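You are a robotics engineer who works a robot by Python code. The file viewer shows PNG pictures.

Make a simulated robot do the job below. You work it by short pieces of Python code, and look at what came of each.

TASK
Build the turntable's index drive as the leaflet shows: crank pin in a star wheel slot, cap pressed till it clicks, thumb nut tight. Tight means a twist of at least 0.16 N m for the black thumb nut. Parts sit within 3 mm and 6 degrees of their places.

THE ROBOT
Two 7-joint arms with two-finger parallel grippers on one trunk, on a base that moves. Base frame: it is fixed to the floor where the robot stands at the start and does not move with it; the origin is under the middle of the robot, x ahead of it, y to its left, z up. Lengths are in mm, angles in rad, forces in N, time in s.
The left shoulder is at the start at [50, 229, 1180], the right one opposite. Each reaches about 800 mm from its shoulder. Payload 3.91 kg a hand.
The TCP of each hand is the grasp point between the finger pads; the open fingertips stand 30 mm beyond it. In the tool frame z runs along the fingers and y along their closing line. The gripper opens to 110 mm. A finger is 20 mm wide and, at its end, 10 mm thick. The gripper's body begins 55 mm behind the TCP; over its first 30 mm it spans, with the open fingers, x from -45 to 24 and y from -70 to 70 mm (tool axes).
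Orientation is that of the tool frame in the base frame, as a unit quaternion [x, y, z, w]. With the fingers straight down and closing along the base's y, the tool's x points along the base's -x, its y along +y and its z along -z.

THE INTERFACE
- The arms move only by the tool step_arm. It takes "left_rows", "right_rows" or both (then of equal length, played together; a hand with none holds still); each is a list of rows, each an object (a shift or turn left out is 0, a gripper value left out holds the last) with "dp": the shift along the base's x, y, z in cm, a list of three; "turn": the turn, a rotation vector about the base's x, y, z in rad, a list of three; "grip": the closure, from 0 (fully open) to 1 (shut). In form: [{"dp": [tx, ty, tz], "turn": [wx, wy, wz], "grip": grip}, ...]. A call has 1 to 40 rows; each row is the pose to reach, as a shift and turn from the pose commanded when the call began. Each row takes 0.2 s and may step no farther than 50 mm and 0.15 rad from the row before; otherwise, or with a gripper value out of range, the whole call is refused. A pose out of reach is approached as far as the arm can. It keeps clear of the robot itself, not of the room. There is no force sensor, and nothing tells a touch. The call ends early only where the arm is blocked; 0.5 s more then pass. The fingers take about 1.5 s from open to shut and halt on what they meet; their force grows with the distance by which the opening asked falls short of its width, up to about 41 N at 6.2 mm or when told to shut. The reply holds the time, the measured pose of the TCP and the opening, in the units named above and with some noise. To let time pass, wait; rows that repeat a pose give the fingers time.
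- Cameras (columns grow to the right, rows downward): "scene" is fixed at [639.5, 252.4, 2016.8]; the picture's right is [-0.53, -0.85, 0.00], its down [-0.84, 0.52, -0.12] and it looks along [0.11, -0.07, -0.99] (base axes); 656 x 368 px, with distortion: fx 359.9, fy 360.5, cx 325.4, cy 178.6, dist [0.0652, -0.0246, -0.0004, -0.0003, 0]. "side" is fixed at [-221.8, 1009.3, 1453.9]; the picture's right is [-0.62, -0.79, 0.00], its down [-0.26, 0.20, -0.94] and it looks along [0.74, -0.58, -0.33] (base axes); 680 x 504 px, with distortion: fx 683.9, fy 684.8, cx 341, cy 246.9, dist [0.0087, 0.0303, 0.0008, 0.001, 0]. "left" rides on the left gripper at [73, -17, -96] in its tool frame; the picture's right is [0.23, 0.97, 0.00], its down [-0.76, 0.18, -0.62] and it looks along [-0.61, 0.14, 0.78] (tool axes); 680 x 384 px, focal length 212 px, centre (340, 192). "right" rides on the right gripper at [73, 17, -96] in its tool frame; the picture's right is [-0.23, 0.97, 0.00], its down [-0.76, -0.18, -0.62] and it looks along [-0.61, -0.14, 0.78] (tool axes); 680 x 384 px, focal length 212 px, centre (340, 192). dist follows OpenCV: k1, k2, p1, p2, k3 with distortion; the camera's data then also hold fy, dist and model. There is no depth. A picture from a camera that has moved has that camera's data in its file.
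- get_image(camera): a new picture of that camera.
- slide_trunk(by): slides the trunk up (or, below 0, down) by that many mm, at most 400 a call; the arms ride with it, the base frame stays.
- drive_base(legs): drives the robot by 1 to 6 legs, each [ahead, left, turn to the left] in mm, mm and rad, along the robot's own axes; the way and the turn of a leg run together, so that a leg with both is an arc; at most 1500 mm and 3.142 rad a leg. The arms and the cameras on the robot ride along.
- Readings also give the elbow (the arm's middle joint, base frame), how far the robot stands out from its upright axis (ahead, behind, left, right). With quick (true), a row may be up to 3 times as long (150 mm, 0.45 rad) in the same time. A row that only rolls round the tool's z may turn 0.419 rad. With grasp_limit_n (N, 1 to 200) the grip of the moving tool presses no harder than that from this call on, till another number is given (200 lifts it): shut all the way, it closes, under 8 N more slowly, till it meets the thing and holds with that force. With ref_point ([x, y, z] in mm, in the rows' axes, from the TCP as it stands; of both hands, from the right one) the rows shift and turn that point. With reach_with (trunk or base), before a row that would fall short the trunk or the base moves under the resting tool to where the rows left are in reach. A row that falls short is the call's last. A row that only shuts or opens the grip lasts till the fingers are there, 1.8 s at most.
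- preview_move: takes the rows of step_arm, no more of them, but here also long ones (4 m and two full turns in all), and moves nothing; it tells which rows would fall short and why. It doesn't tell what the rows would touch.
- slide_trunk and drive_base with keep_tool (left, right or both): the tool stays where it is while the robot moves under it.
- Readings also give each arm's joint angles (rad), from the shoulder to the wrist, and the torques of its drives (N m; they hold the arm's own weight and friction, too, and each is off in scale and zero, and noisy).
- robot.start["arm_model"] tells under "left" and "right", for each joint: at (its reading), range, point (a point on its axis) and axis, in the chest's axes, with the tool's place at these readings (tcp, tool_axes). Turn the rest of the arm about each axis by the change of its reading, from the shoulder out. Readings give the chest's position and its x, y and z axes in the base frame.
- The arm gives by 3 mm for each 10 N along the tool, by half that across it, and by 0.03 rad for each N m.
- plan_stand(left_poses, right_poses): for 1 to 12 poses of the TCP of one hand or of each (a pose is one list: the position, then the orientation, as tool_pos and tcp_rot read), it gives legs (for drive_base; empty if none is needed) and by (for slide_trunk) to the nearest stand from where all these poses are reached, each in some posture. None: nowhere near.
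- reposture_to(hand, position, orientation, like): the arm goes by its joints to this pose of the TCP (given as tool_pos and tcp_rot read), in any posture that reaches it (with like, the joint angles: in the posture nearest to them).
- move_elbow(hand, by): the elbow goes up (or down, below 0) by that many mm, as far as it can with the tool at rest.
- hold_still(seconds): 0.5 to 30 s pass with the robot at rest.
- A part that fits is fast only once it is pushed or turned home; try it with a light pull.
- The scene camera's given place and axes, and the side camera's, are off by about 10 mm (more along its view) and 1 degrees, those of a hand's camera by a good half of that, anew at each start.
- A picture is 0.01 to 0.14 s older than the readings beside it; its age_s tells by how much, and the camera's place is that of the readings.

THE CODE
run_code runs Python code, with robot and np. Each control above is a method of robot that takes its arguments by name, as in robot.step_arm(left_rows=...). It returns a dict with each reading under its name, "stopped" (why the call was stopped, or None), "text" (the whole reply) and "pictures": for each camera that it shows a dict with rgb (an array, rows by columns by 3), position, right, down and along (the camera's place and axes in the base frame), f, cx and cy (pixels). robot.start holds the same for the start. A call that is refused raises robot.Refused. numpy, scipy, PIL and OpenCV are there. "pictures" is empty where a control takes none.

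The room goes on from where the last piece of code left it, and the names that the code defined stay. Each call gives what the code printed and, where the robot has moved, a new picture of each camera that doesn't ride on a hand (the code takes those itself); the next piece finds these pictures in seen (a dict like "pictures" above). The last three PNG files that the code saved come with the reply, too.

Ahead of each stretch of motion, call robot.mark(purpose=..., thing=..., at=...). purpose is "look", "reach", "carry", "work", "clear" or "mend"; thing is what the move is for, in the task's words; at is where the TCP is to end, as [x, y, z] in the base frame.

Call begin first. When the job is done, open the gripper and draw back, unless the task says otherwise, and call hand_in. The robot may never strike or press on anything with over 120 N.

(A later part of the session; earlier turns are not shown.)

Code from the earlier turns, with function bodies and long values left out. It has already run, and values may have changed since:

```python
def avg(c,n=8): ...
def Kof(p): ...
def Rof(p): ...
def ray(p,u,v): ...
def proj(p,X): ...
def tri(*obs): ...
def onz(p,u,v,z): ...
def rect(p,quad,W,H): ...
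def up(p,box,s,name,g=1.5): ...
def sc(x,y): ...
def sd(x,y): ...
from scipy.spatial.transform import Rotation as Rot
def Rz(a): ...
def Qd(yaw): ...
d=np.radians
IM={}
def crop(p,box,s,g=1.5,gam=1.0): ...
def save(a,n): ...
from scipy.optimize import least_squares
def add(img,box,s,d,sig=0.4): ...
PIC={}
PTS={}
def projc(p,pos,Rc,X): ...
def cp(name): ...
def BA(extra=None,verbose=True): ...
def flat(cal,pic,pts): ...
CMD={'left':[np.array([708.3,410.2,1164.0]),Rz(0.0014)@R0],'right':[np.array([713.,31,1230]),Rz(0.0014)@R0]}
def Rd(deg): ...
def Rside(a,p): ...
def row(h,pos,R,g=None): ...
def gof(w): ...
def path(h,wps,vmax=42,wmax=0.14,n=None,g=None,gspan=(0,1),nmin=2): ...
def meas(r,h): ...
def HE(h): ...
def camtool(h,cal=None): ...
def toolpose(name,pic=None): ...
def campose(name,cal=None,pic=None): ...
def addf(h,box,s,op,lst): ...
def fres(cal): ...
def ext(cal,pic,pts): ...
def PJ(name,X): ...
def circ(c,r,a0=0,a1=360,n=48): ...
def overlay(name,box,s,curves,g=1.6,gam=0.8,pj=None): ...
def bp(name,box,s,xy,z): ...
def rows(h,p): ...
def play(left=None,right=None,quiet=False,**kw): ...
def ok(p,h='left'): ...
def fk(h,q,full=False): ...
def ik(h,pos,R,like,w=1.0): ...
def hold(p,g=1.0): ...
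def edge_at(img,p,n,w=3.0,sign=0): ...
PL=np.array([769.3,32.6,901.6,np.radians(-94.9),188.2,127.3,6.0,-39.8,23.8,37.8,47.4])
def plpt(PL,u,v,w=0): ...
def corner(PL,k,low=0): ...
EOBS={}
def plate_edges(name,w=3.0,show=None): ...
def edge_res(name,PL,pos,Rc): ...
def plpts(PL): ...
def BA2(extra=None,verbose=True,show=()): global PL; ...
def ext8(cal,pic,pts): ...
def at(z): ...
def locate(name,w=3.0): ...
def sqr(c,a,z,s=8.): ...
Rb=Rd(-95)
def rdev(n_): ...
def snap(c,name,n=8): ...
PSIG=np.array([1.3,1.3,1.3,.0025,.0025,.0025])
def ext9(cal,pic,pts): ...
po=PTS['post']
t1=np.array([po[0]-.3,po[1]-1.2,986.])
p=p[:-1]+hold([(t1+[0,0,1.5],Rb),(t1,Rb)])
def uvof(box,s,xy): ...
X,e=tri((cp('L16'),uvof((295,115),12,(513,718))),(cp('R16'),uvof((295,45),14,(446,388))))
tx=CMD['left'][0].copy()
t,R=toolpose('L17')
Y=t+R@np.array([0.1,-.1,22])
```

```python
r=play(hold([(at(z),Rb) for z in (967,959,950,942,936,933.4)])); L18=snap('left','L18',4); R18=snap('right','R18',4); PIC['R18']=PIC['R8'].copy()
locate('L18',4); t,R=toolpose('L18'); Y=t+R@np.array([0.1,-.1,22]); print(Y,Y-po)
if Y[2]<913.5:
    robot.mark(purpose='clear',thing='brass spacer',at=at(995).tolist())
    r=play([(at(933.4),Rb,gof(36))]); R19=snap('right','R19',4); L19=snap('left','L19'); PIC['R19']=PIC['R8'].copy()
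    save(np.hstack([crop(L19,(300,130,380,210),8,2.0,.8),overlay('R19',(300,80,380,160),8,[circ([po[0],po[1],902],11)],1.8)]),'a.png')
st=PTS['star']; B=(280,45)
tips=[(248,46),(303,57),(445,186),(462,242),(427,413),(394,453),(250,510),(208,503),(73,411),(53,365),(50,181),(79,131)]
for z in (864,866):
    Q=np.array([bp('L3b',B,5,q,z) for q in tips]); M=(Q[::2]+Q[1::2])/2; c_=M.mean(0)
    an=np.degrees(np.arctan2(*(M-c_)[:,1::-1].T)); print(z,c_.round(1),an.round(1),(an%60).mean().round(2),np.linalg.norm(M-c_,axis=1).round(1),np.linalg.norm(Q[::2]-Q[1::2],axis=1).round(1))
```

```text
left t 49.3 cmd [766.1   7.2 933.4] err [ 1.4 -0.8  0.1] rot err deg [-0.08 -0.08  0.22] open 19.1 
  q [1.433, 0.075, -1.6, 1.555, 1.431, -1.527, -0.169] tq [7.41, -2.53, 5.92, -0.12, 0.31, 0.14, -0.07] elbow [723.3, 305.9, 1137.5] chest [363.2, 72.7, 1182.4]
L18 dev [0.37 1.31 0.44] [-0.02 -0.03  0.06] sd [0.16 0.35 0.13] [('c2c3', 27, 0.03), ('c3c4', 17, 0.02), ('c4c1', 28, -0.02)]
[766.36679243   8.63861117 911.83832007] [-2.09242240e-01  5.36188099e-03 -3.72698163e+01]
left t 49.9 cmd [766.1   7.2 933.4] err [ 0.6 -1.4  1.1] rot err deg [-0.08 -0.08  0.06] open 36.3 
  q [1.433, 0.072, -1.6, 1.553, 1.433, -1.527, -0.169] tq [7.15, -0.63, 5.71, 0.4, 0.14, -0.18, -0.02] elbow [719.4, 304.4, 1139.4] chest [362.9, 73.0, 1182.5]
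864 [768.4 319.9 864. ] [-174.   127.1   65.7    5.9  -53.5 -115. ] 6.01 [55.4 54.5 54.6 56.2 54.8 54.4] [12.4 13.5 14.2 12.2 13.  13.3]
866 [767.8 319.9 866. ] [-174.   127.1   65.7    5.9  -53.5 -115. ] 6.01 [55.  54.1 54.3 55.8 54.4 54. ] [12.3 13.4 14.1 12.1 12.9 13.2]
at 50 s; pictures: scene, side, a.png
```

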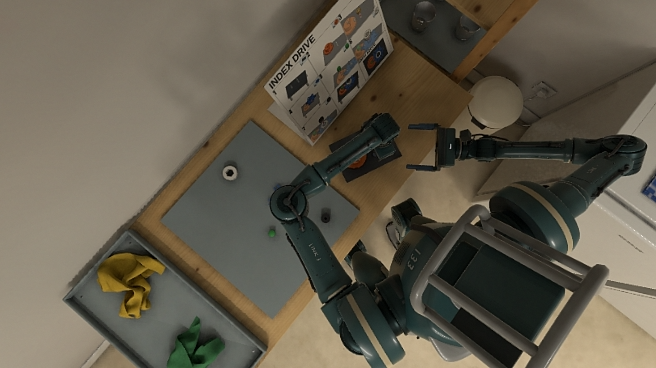

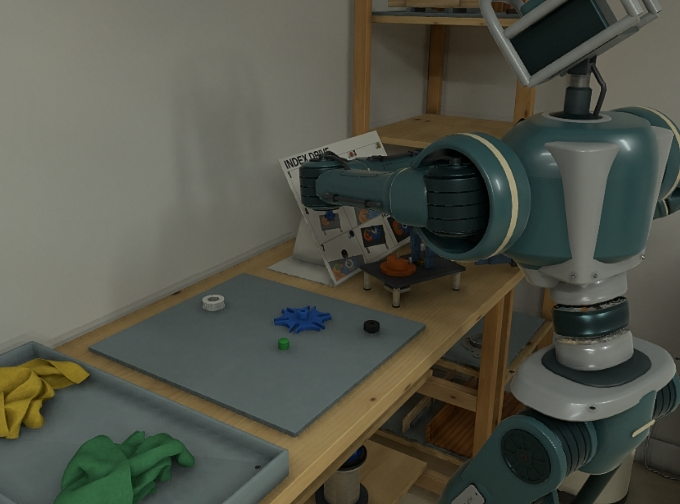

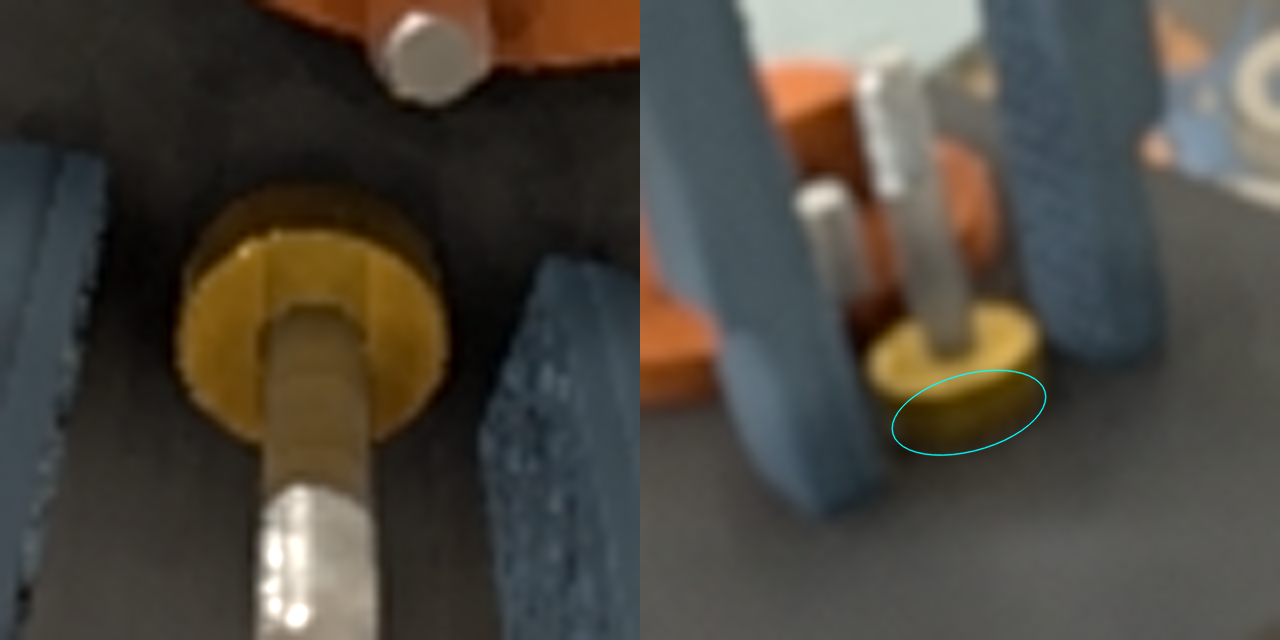

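```python
Rs_=Rd(-114)
p=path('left',[(at(975),Rb),(at(995)+[0,40,0],Rd(-97)),([768,240,975],Rd(-110)),([st[0],st[1]-3,930],Rs_),([st[0],st[1],916],Rs_)],g=gof(42),gspan=(.3,.8),vmax=38)
robot.mark(purpose='reach',thing='star wheel',at=[st[0],st[1],896])
print(np.array([q[0] for q in p]).round(0))
if ok(p):
    r=play(p); L20=snap('left','L20')
    def hexa(c,a,af,z): 
        r_=af/np.sqrt(3); return np.array([[c[0]+r_*np.cos(a+k*np.pi/3),c[1]+r_*np.sin(a+k*np.pi/3),z] for k in range(7)])
    def slots(c,a,z,w=4.2,r0=30,r1=55):
        out=[]
        for k in range(6):
            e=np.array([np.cos(a+k*np.pi/3),np.sin(a+k*np.pi/3),0]); f=np.array([-e[1],e[0],0]); o=np.array([c[0],c[1],z])
            out.append(np.array([o+e*r1+f*w,o+e*r0+f*w,o+e*r0-f*w,o+e*r1-f*w]))
        return out
    save(overlay('L20',(245,55,435,235),7,[hexa(st,d(6),22,st[2]),circ(st,4.4)]+slots(st,d(6),864),1.8),'a.png')
```

```text
[[766.   7. 941.]
 [766.   7. 962.]
 [766.  15. 985.]
 [766.  56. 995.]
 [766.  94. 994.]
 [767. 133. 991.]
 [767. 172. 986.]
 [768. 211. 980.]
 [768. 247. 973.]
 [768. 287. 958.]
 [768. 312. 938.]
 [768. 319. 923.]
 [768. 320. 916.]]
13 every row is in reach
left t 53.0 cmd [768.4 320.  916. ] err [-0.3 -1.2 -1.2] rot err deg [ 0.06 -0.1   0.33] open 41.4 
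  q [1.339, 1.025, -1.562, 1.998, 1.379, -1.447, -1.0] tq [6.75, 0.14, 5.96, -0.47, -0.1, -0.02, -0.04] elbow [584.7, 558.1, 1145.7] chest [361.9, 72.7, 1185.8]
at 53 s; pictures: scene, side, a.png
```

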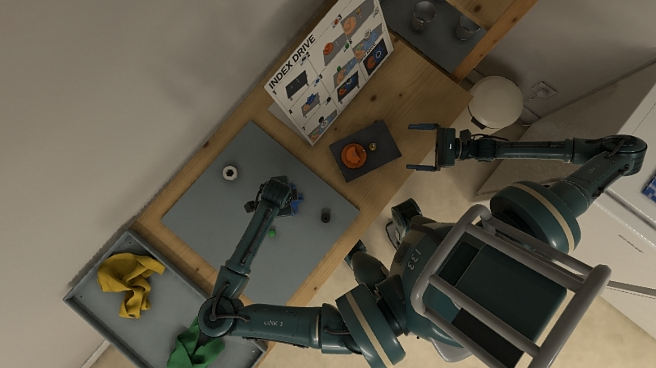

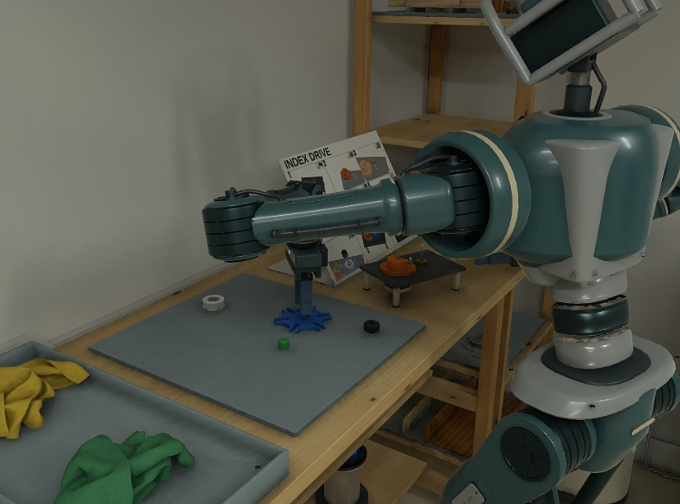

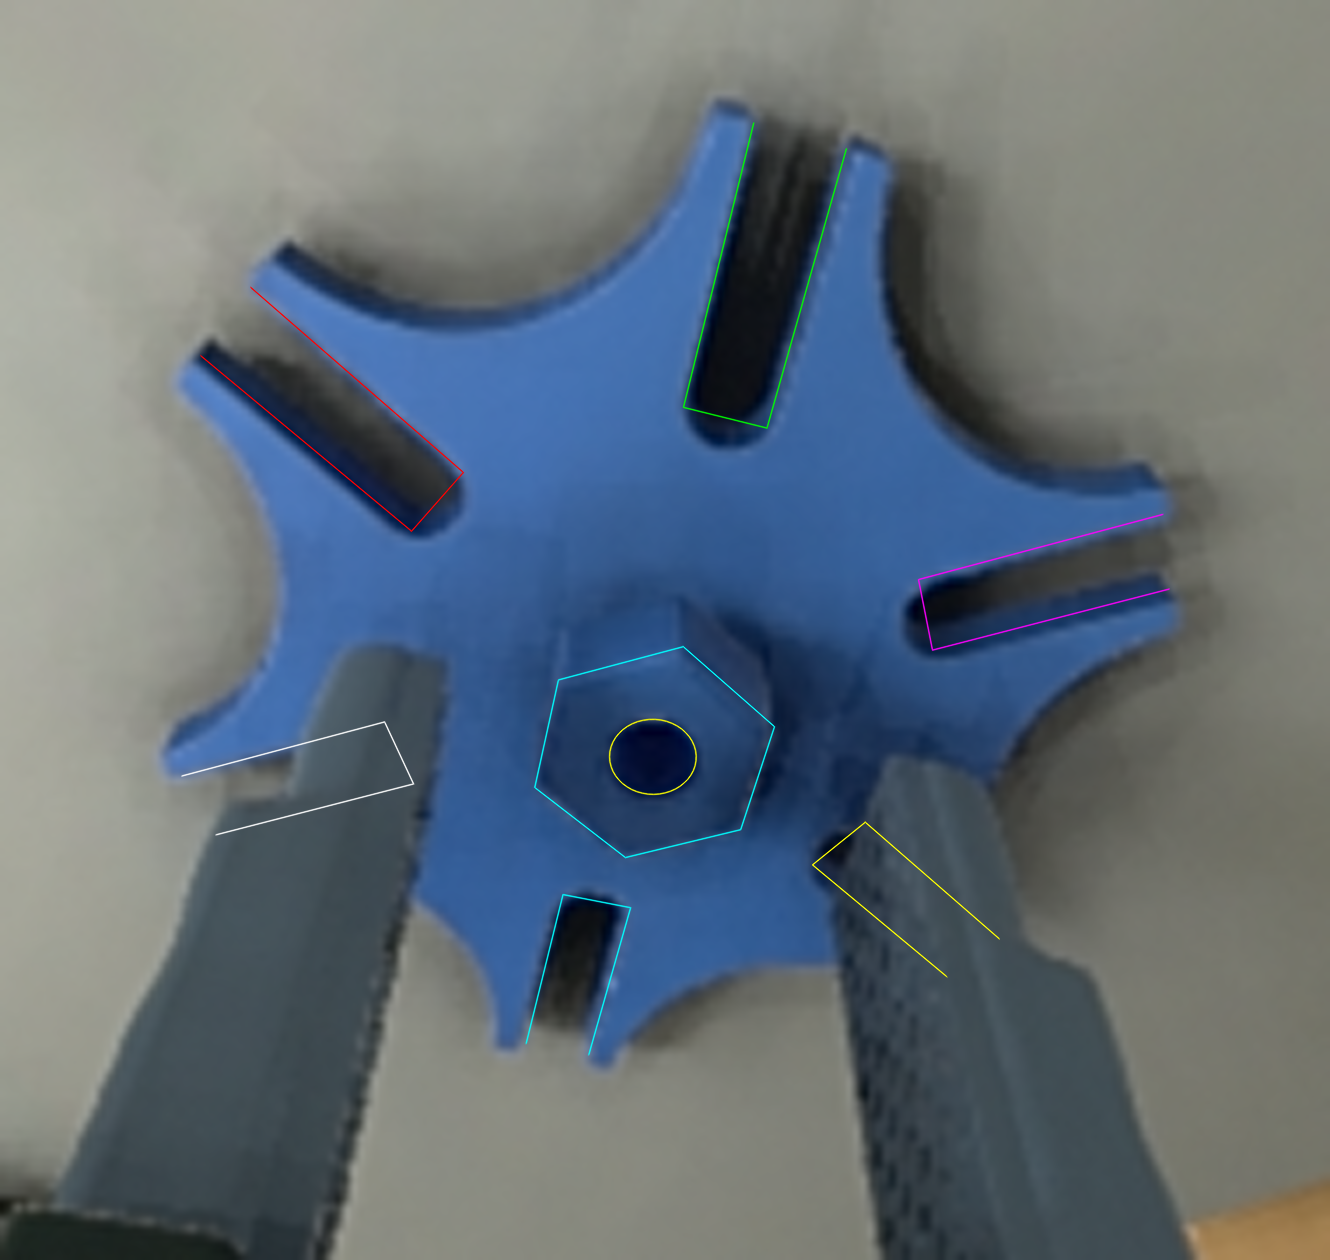

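```python
g0=np.array([st[0],st[1],895.8])
p=path('left',[(g0,Rs_)],vmax=10,g=gof(35))
p+=[(g0,Rs_,None),(g0,Rs_,1.0),(g0,Rs_,1.0)]
r=play(p); L21=snap('left','L21')
robot.mark(purpose='carry',thing='star wheel',at=[766.3,7.4,951])
r=play(hold(path('left',[(g0+[0,-4,30],Rs_)],vmax=14))); L22=snap('left','L22')
save(np.hstack([crop(L21,(235,45,445,245),3,1.8,.8),crop(L22,(235,45,445,245),3,1.8,.8)]),'a.png')
```

```text
left t 55.0 cmd [768.4 320.  895.8] err [0.6 1.  1.3] rot err deg [-0.06  0.1  -0.18] open 21.1 
  q [1.358, 1.021, -1.625, 1.979, 1.372, -1.401, -1.014] tq [5.35, 0.45, 4.54, -0.43, -0.13, 0.0, -0.09] elbow [588.3, 553.9, 1139.6] chest [362.4, 72.5, 1181.6]
left t 56.1 cmd [768.4 316.  925.8] err [-0.8  1.9  1.9] rot err deg [ 0.12 -0.19 -0.18] open 21.1 
  q [1.403, 1.026, -1.585, 2.012, 1.421, -1.464, -0.997] tq [6.66, -0.07, 5.95, -0.16, 0.06, -0.1, -0.05] elbow [588.9, 555.5, 1150.2] chest [362.7, 72.6, 1181.6]
at 56 s; pictures: scene, side, a.png
```

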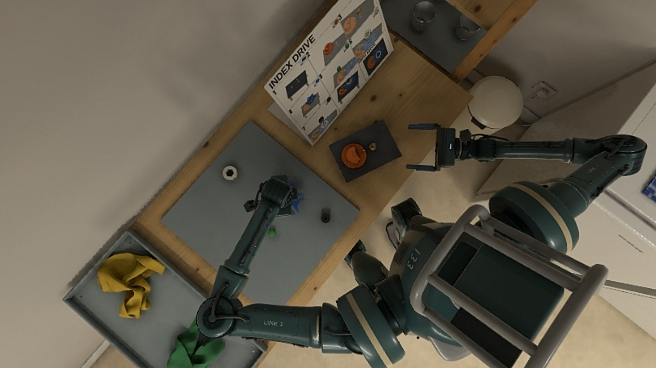

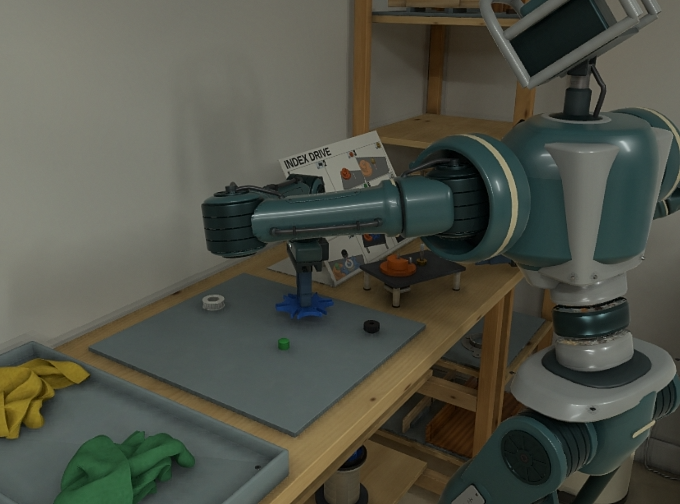

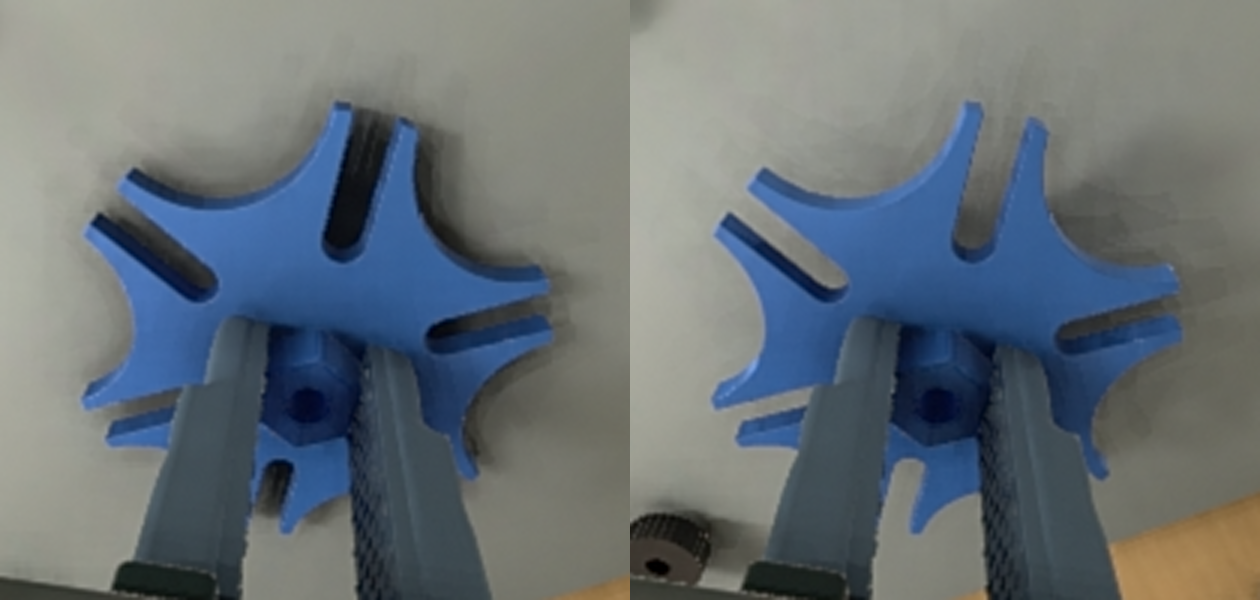

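```python
t1=np.array([766.1,7.2,995.]); Rb=Rd(-95.1)
p=hold(path('left',[([768,250,990],Rd(-108)),([767,110,1018],Rd(-98)),(t1+[0,8,18],Rb),(t1,Rb)],vmax=36))
p=p[:-1]+hold([(t1+[0,0,1.5],Rb),(t1,Rb)])
if ok(p):
    r=play(p); L23=snap('left','L23'); R23=snap('right','R23'); PIC['R23']=PIC['R8'].copy()
    locate('L23',4); t,R=toolpose('L23'); Y=t+R@np.array([0,0,17.3]); a_=np.arctan2(R[1,0],R[0,0])
    save(overlay('L23',(245,55,435,235),7,[hexa(Y,a_,22,Y[2]),circ(Y,4.4)]+slots(Y,a_,Y[2]-15)+[circ(PTS['pinP'],3)],1.8),'a.png')
    save(overlay('R23',(255,25,395,125),9,[hexa(Y,a_,22,Y[2]),circ(Y,4.4)]+slots(Y,a_,Y[2]-15)+[circ(po,3)],1.6),'b.png')
```

```text
14 every row is in reach
left t 59.3 cmd [766.1   7.2 995. ] err [ 1.   0.5 -0.9] rot err deg [-0.17 -0.15 -0.17] open 21.1 
  q [1.531, 0.079, -1.524, 1.574, 1.525, -1.613, -0.168] tq [8.09, -1.18, 6.6, -0.56, -0.05, -0.01, -0.03] elbow [720.8, 306.9, 1171.1] chest [362.8, 74.0, 1184.3]
L23 dev [ 1.73 -0.13 -0.51] [-0.03 -0.01 -0.09] sd [0.38 2.6  0.27] [('c2c3', 23, 0.0), ('c4c1', 17, 0.01)]
at 59 s; pictures: scene, side, a.png, b.png
```

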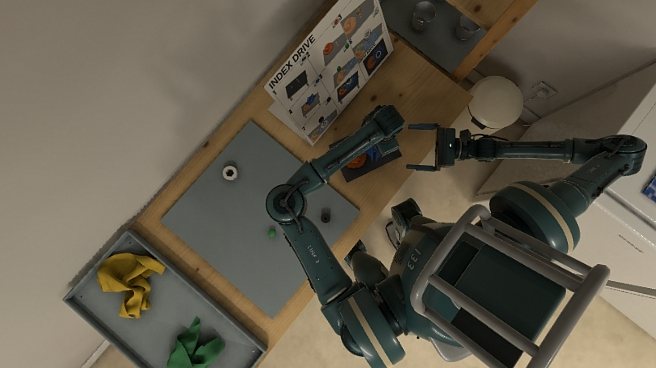

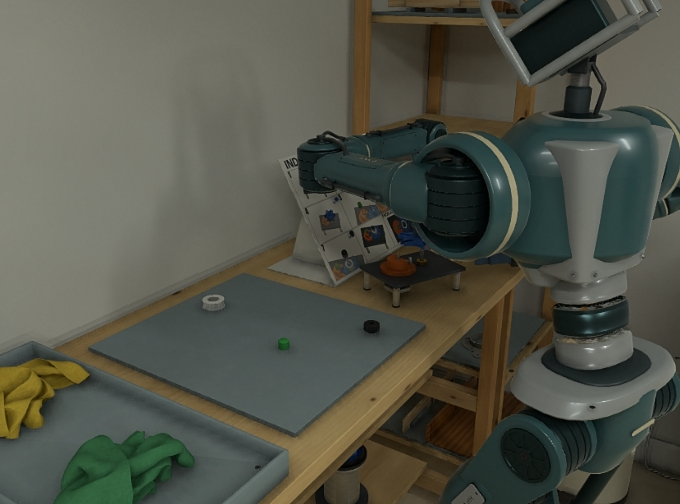

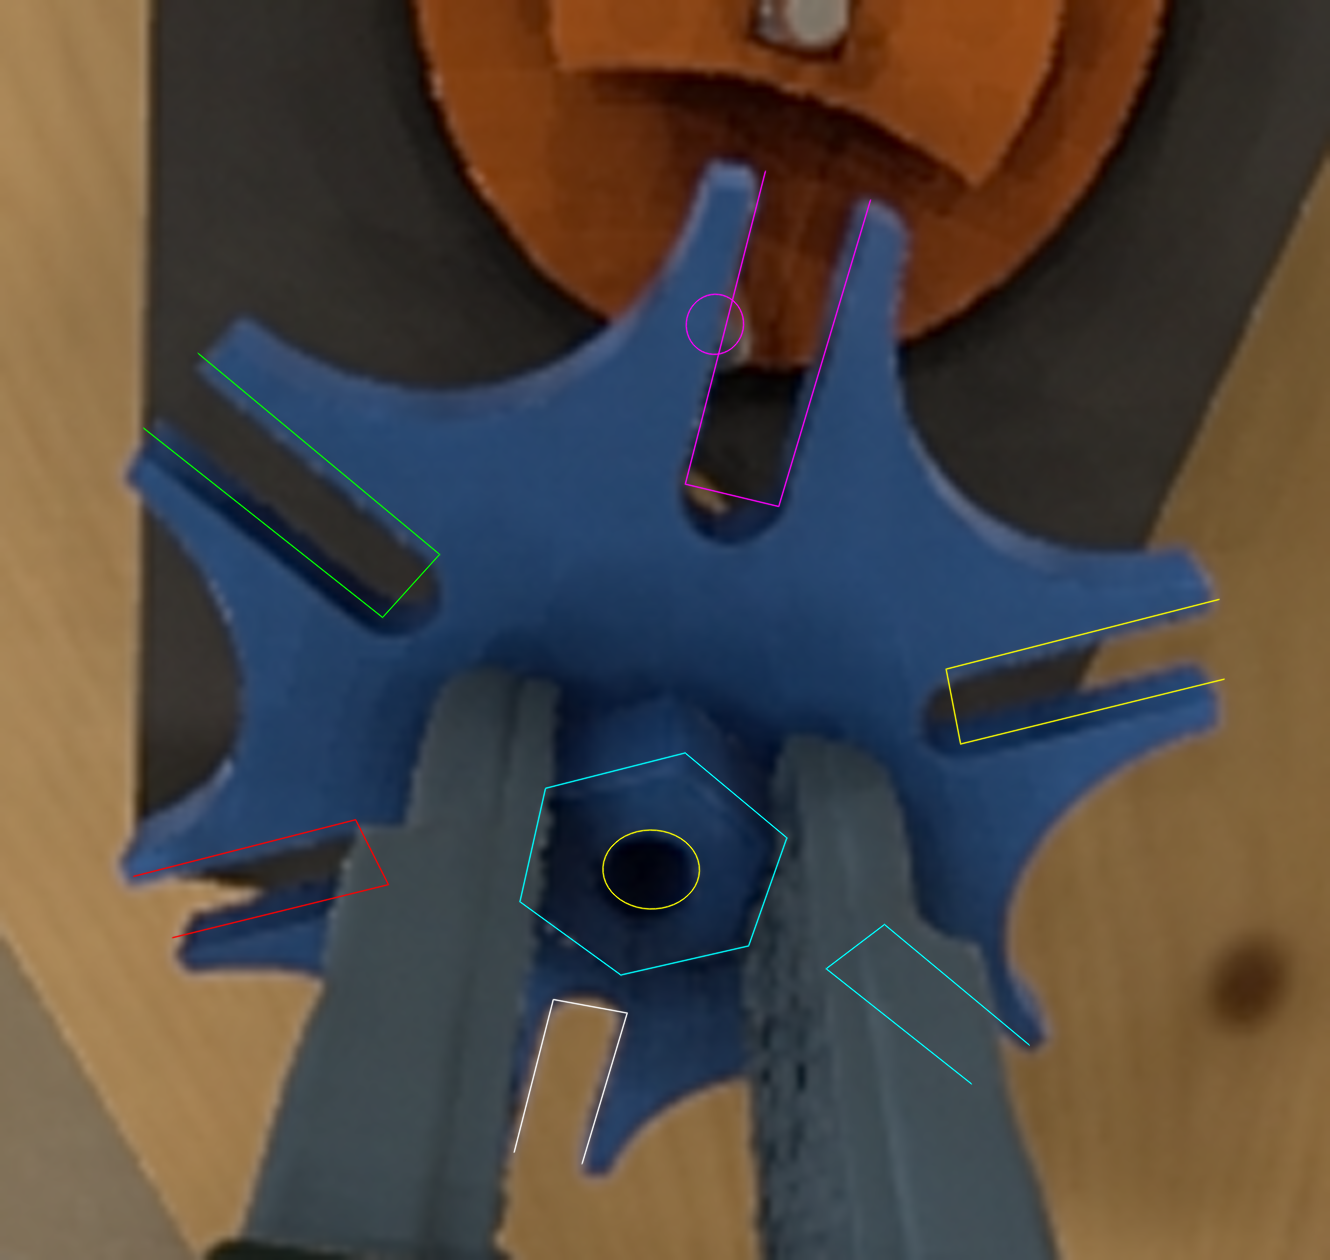

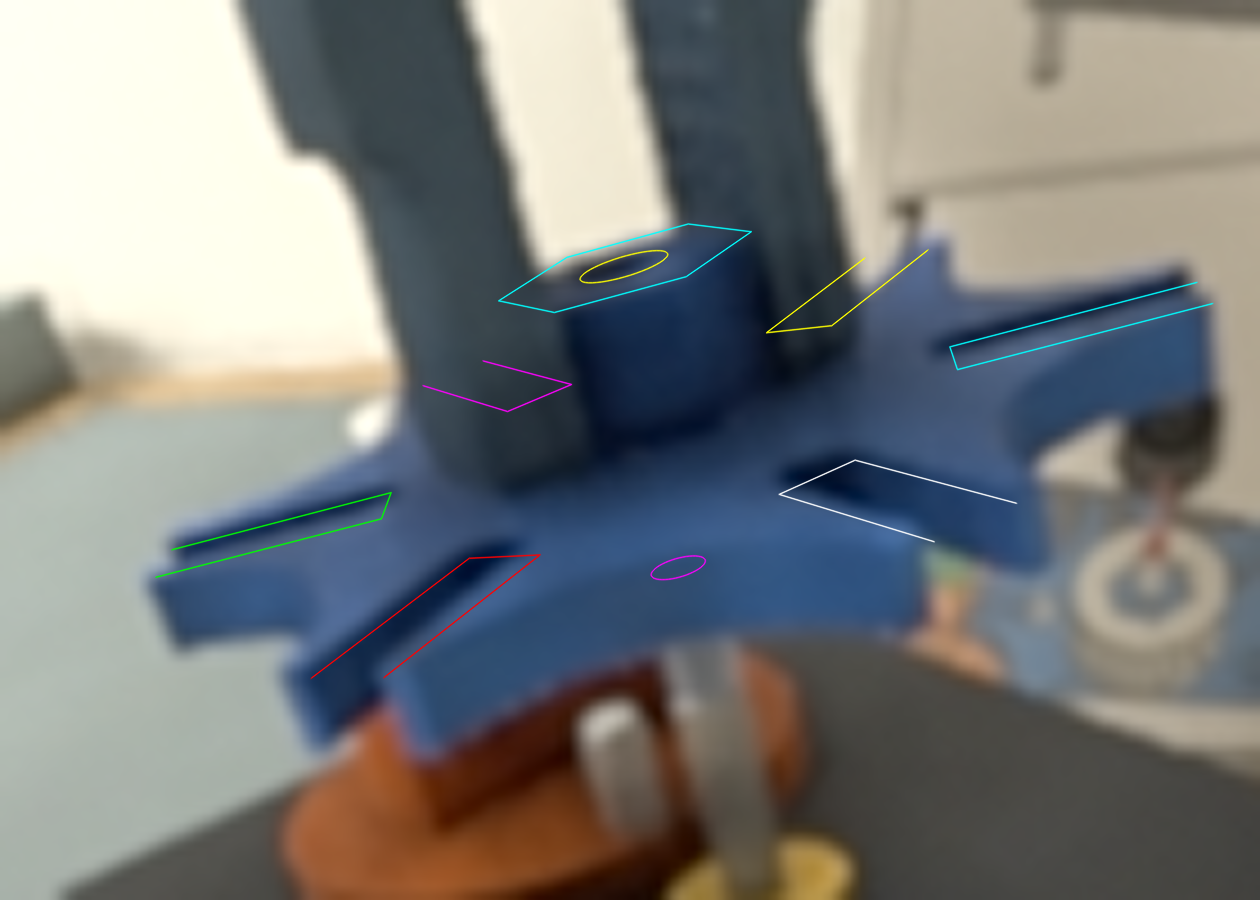

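```python
def blob(name,X,r=6,ch=2,frac=0.5):
    uv=PJ(name,X)[0]; f=IM[name]['flt'][...,ch]; u0,v0=np.round(uv).astype(int)
    return uv
def locate(name,w=3.0,pts=()):
    for it in range(2):
        plate_edges(name,w)
        def f(x):
            pos,Rc=campose(name,None,x)
            return np.concatenate([e/(0.12*np.sqrt(len(e))) for e in edge_res(name,PL,pos,Rc)]+[(projc(IM[name],pos,Rc,X)[0]-uv)/0.2 for X,uv in pts]+[x/(PSIG*[1,1,1.5,.7,.7,1])])
        s=least_squares(f,PIC.get(name,np.zeros(6)),loss='soft_l1',f_scale=1.0); PIC[name]=s.x
    sd=np.sqrt(np.diag(np.linalg.inv(s.jac.T@s.jac)))
    print(name,'dev',s.x[:3].round(2),np.degrees(s.x[3:]).round(2),'sd',sd[:3].round(2),[(a+b,len(e),float(np.round(np.median(r),2))) for (a,b,_,e),r in zip(EOBS[name],edge_res(name,PL,*campose(name)))],[(PJ(name,X)[0]-uv).round(2) for X,uv in pts])
    del EOBS[name]
save(overlay('L23',(340,35,385,80),20,[circ(PTS['shaft'],2.2)],1.8),'a.png')
save(overlay('L19',(310,0,400,160),7,[circ(PTS['shaft'],2.2),circ(PTS['pinP'],3)],1.8),'b.png')
```

```text
at 59 s; pictures: a.png, b.png
```

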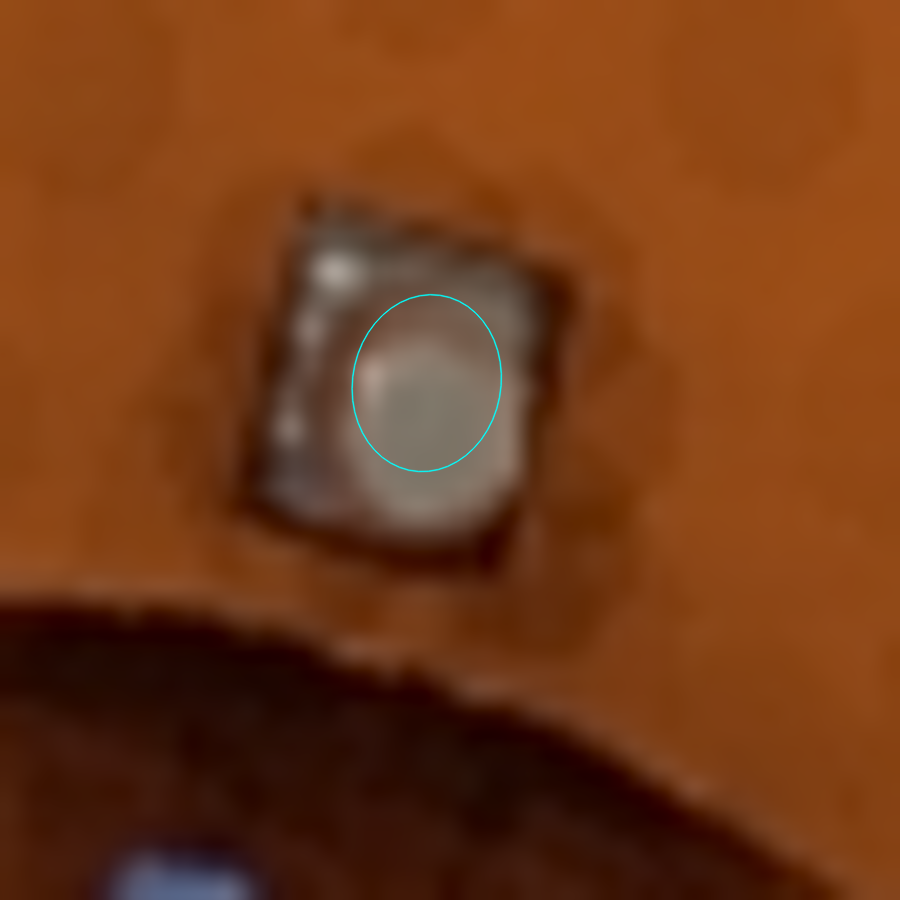

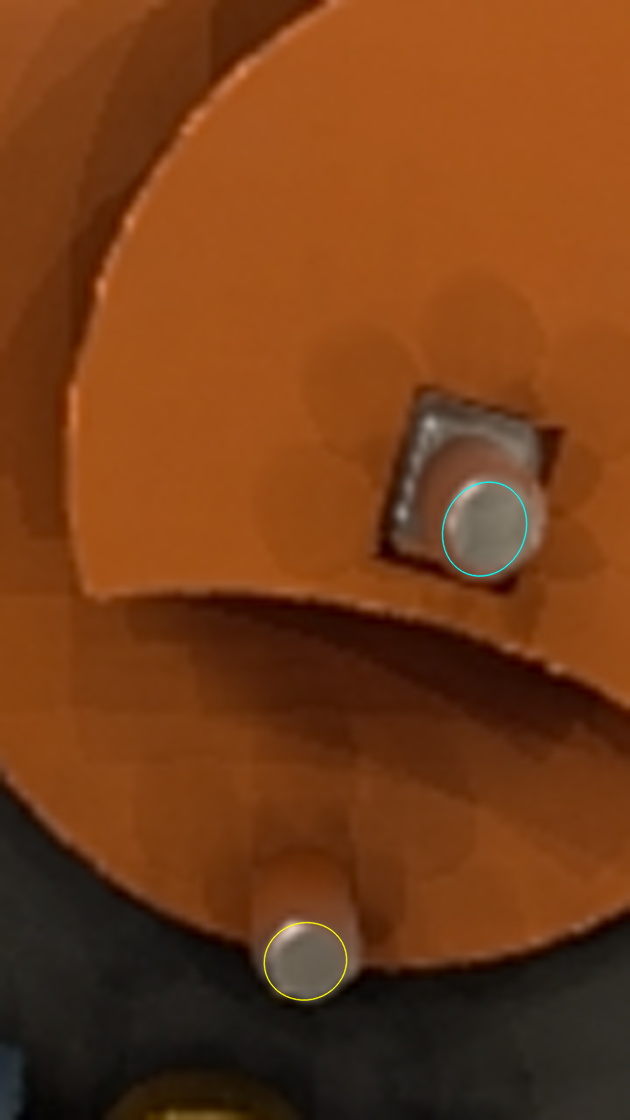

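```python
locate('L23',3,[(PTS['shaft'],np.array(uvof((340,35),20,(432,425))))])
def star_model(x):
    # x: cx,cy,z(top of plate),angle,halfslot,arc centre distance,arc radius,tiltx,tilty -> points and outward normals
    P_=[];N_=[]
    for k in range(6):
        a=x[3]+k*np.pi/3; e=np.array([np.cos(a),np.sin(a),0]); f=np.array([-e[1],e[0],0])
        for r_ in np.linspace(33,51,7):
            for sg in(-1,1): P_.append(e*r_+sg*f*x[4]); N_.append(-sg*f)
        a2=a+np.pi/6; cc=x[5]*np.array([np.cos(a2),np.sin(a2),0])
        for b_ in np.radians(np.linspace(-48,48,11)):
            n=np.array([np.cos(a2+b_),np.sin(a2+b_),0]); P_.append(cc-x[6]*n); N_.append(n)
    Rt=Rot.from_rotvec([x[7],x[8],0]).as_matrix()
    return np.array(P_)@Rt.T+x[:3],np.array(N_)@Rt.T
def fit_model(name,model,x0,prior,img,sign=-1,ws=(3,2,1.5),gmin=6,mask=None,extra=None):
    x=np.array(x0,float)
    for w in ws:
        P_,N_=model(x); uv=PJ(name,P_); obs=[]
        T_=np.cross(N_,[0,0,1.]); dt=PJ(name,P_+0.2*T_)-uv; dn=PJ(name,P_+0.2*N_)-uv
        for i in range(len(P_)):
            n=np.array([-dt[i][1],dt[i][0]]); n/=np.linalg.norm(n); n*=np.sign(n@dn[i])
            if mask is not None and not mask(uv[i],n): continue
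            e,g=edge_at(img,uv[i],n,w,sign)
            if e is not None and g>gmin: obs.append((i,e,n))
        I=[o[0] for o in obs]; E=np.array([o[1] for o in obs]); Nn=np.array([o[2] for o in obs])
        def f(y): return np.concatenate([((PJ(name,model(y)[0][I])-E)*Nn).sum(1)/0.3,(y-x0)/prior]+([extra(y)] if extra else []))
        s=least_squares(f,x,loss='cauchy',f_scale=1.0,x_scale=np.minimum(prior,1)); x=s.x
    sd=np.sqrt(np.diag(np.linalg.inv(s.jac.T@s.jac)))
    return x,sd,len(I),np.median(np.abs(s.fun[:len(I)]))*.3
def starfit(name,x0,prior):
    f=IM[name]['flt']; img=f[...,2].astype(float)
    def mask(uv,n):
        u,v=np.round(uv-2.5*n).astype(int); c=f[v,u]; return c[2]>2.0*c[0] and c[2]>35
    return fit_model(name,star_model,np.array(x0,float),np.array(prior,float),img,mask=mask,gmin=3)
x20,sd,n,e=starfit('L20',[st[0],st[1],864,d(6),4.2,63.5,24,0,0],[3,3,.3,.05,.5,1,1,.003,.003]); print('L20',x20.round(3),sd.round(3),n,e)
t,R=toolpose('L23'); Y=t+R@np.array([0,0,32.3]); a_=np.arctan2(R[1,0],R[0,0])
x23,sd,n,e=starfit('L23',[Y[0],Y[1],Y[2],a_,*x20[4:7],0,0],[3,3,1,.05,.05,.05,.05,.01,.01]); print('L23',x23.round(3),sd.round(3),n,e)
v=PTS['pinP']-po; print('star-post',x23[:3]-po,'slot angle',np.degrees(x23[3]),'pin angle',np.degrees(np.arctan2(v[1],v[0])),np.hypot(*v[:2]),'tool',R.T@(x23[:3]-t))
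def starcurves(x,dz=0):
    P_=star_model(x)[0].reshape(6,25,3)+[0,0,dz]
    return [q for k in range(6) for q in (P_[k,0:14:2],P_[k,1:14:2],P_[k,14:])]
save(overlay('R23',(255,25,395,125),9,starcurves(x23)+[circ(x23[:3]+[0,0,15],4.4)],1.6),'a.png')
save(overlay('L23',(245,55,435,235),7,starcurves(x23)+[circ(x23[:3]+[0,0,15],4.4)],1.8),'b.png')
```

```text
L23 dev [ 1.4   0.85 -0.55] [-0.01 -0.2  -0.07] sd [0.48 0.15 0.27] [('c2c3', 24, 0.03), ('c4c1', 19, -0.05)] [array([-0.37, -0.06])]
L20 [7.67936e+02 3.19134e+02 8.64028e+02 9.60000e-02 4.50200e+00 6.48490e+01
 2.41080e+01 0.00000e+00 5.00000e-03] [0.064 0.169 0.303 0.001 0.049 0.392 0.328 0.002 0.004] 116 0.12017716407597703
L23 [ 7.66169e+02  8.44300e+00  9.66409e+02  1.45300e+00  4.32400e+00
  6.48540e+01  2.41010e+01 -2.60000e-02  3.80000e-02] [0.127 0.286 0.45  0.003 0.047 0.051 0.051 0.007 0.005] 81 0.23455075652625568
star-post [-0.40670215 -0.18999015 17.30120295] slot angle 83.2342874382858 pin angle 85.02961537509698 31.98504846831604 tool [ 0.27114956 -1.45736822 28.0367951 ]
at 59 s; pictures: a.png, b.png
```

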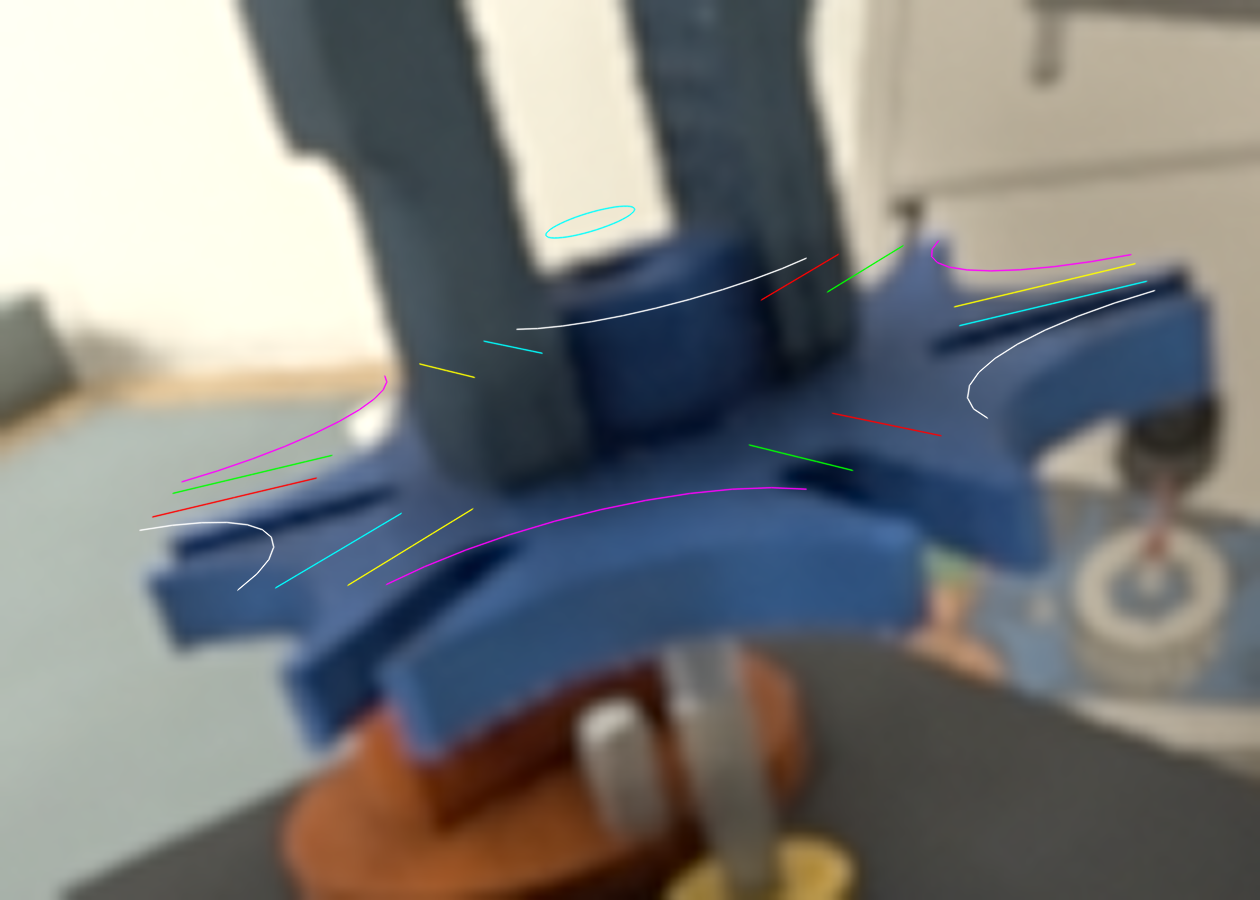

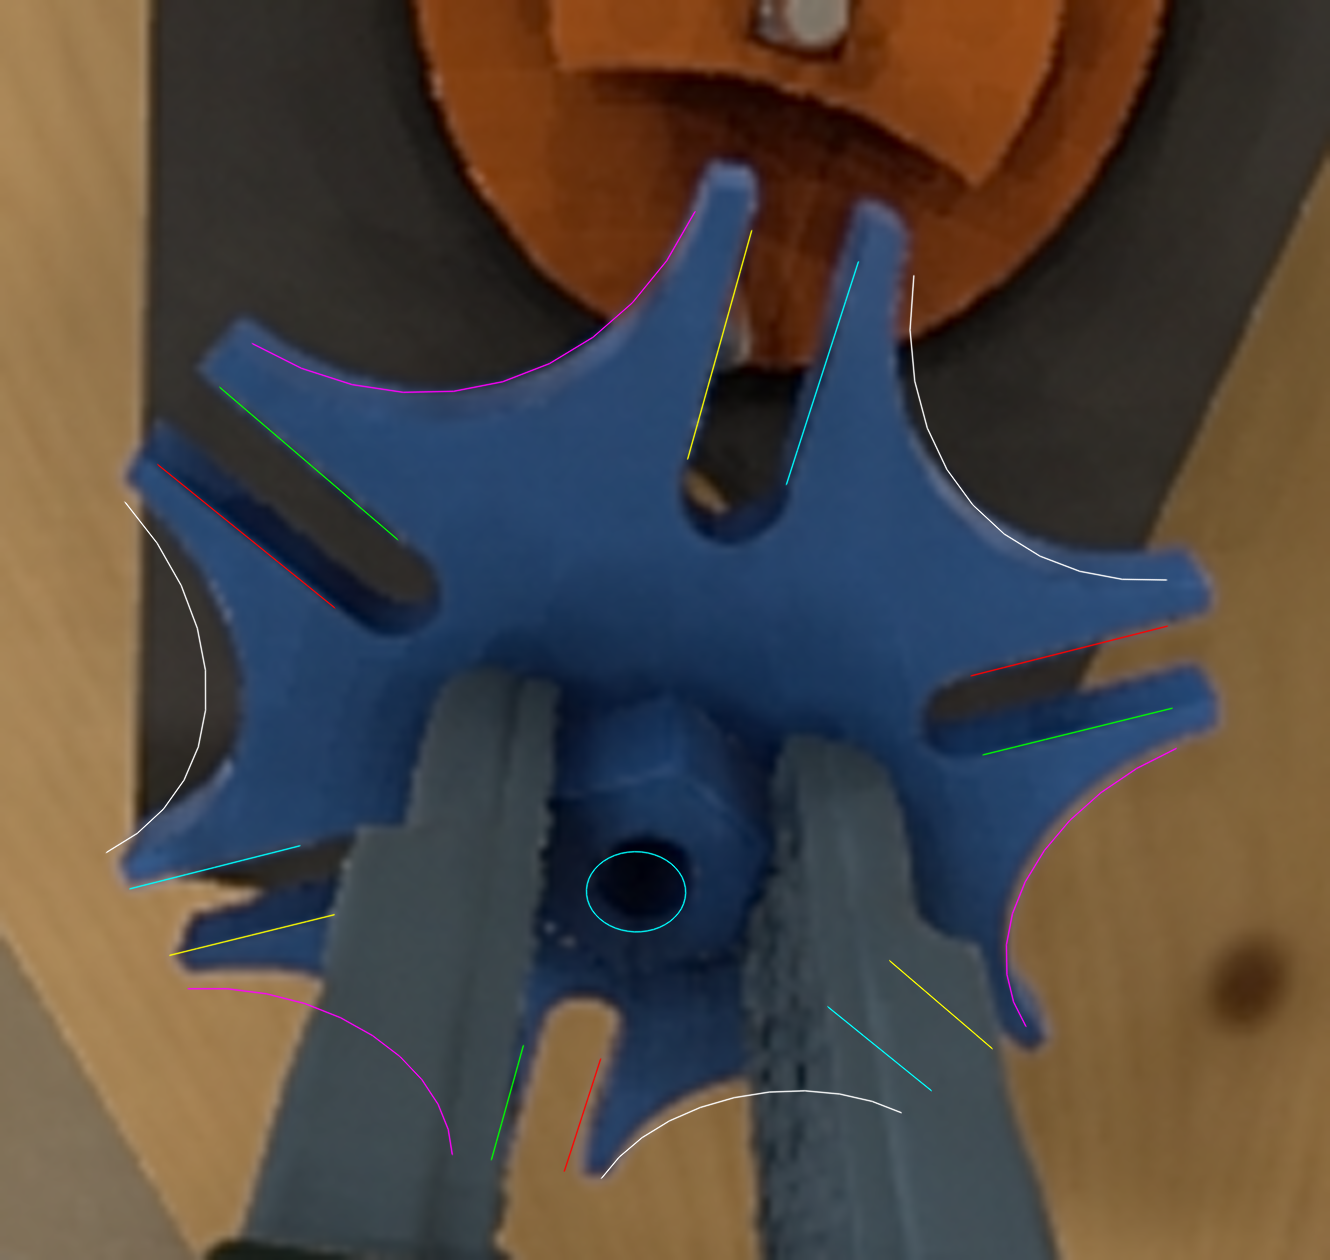

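```python
def starfit(name,x0,prior,th=8.):
    f=IM[name]['flt']; img=100*(f[...,2]-f[...,0])/(f[...,2]+f[...,0]+10.); pos=campose(name)[0]
    img=np.clip(img,5,35)
    P0,N0=star_model(np.array(x0,float)); low=((pos-P0)*N0).sum(1)>0
    def mdl(x):
        P_,N_=star_model(x[:9]); return P_-np.outer(low,[0,0,x[9]]),N_
    def mask(uv,n):
        u,v=np.round(uv-2.5*n).astype(int); c=f[v,u]; u,v=np.round(uv+3*n).astype(int); o=f[v,u]
        return c[2]>2.0*c[0] and o[2]<1.1*o[0]
    return fit_model(name,mdl,np.append(np.array(x0,float),th),np.append(np.array(prior,float),.3),img.astype(float),mask=mask,gmin=3,ws=(2.5,1.5))
np.set_printoptions(suppress=True,linewidth=160)
x20,sd,n,e=starfit('L20',[st[0],st[1],864,d(6),4.2,63.5,24,0,0],[3,3,.3,.05,.5,1,1,.003,.003]); print('L20',x20.round(3),sd.round(3),n,e)
for nm in ('L21','L22','L23'):
    t,R=toolpose(nm); Y=t+R@np.array([-.5,0,32.3]); a_=np.arctan2(R[1,0],R[0,0])
    x23,sd,n,e=starfit(nm,[Y[0],Y[1],Y[2],a_,*x20[4:7],0,0],[3,3,1,.05,.3,.05,.3,.005,.005],x20[9]); print(nm,x23.round(3),sd.round(3),n,e,'tool',(R.T@(x23[:3]-t)).round(2),np.degrees(x23[3]-a_))
v=PTS['pinP']-po; print('star-post',x23[:3]-po,'slot angle',np.degrees(x23[3]),'pin angle',np.degrees(np.arctan2(v[1],v[0])))
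X,e=tri((cp('L23'),uvof((245,55),7,(646,876))),(cp('R23'),uvof((255,25),9,(614,268)))); print('bore top',X-po,e)
save(overlay('R23',(255,25,395,125),9,starcurves(x23)+[circ(x23[:3]+[0,0,15],4.4)],1.6),'a.png')
save(overlay('L23',(245,55,435,235),7,starcurves(x23)+[circ(x23[:3]+[0,0,15],4.4)],1.8),'b.png')
```

```text
L20 [768.42  319.201 864.016   0.098   3.67   64.644  23.705  -0.001   0.      5.627] [0.093 0.207 0.301 0.001 0.129 0.417 0.351 0.003 0.003 0.585] 90 0.2382583216230952
L21 [767.79  317.565 861.922   1.152   3.663  64.64   23.804   0.004   0.001   5.627] [0.103 0.427 0.717 0.002 0.099 0.05  0.186 0.005 0.003 0.256] 90 0.22629572495486125 tool [-2.5   0.39 33.88] 0.01044803421298737
L22 [767.625 313.779 892.207   1.153   4.466  64.639  24.217  -0.     -0.003   6.138] [0.128 0.491 0.796 0.001 0.079 0.051 0.194 0.003 0.003 0.343] 114 0.16452197784880687 tool [-2.37  0.16 33.59] 0.08676458341677636
L23 [767.397   5.757 961.066   1.466   4.246  64.639  24.217   0.007   0.031   6.556] [0.12  0.675 1.087 0.002 0.105 0.051 0.278 0.005 0.004 0.4  ] 110 0.36955937104189623 tool [-2.29 -0.01 33.39] -0.8095217387935306
star-post [ 0.82101292 -2.87647838 11.95768431] slot angle 84.02208618831129 pin angle 85.02961537509698
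bore top [ 0.54572946 -1.15906128 28.19191225] [0.10947361281451272, 0.10947361281431087]
at 59 s; pictures: a.png, b.png
```

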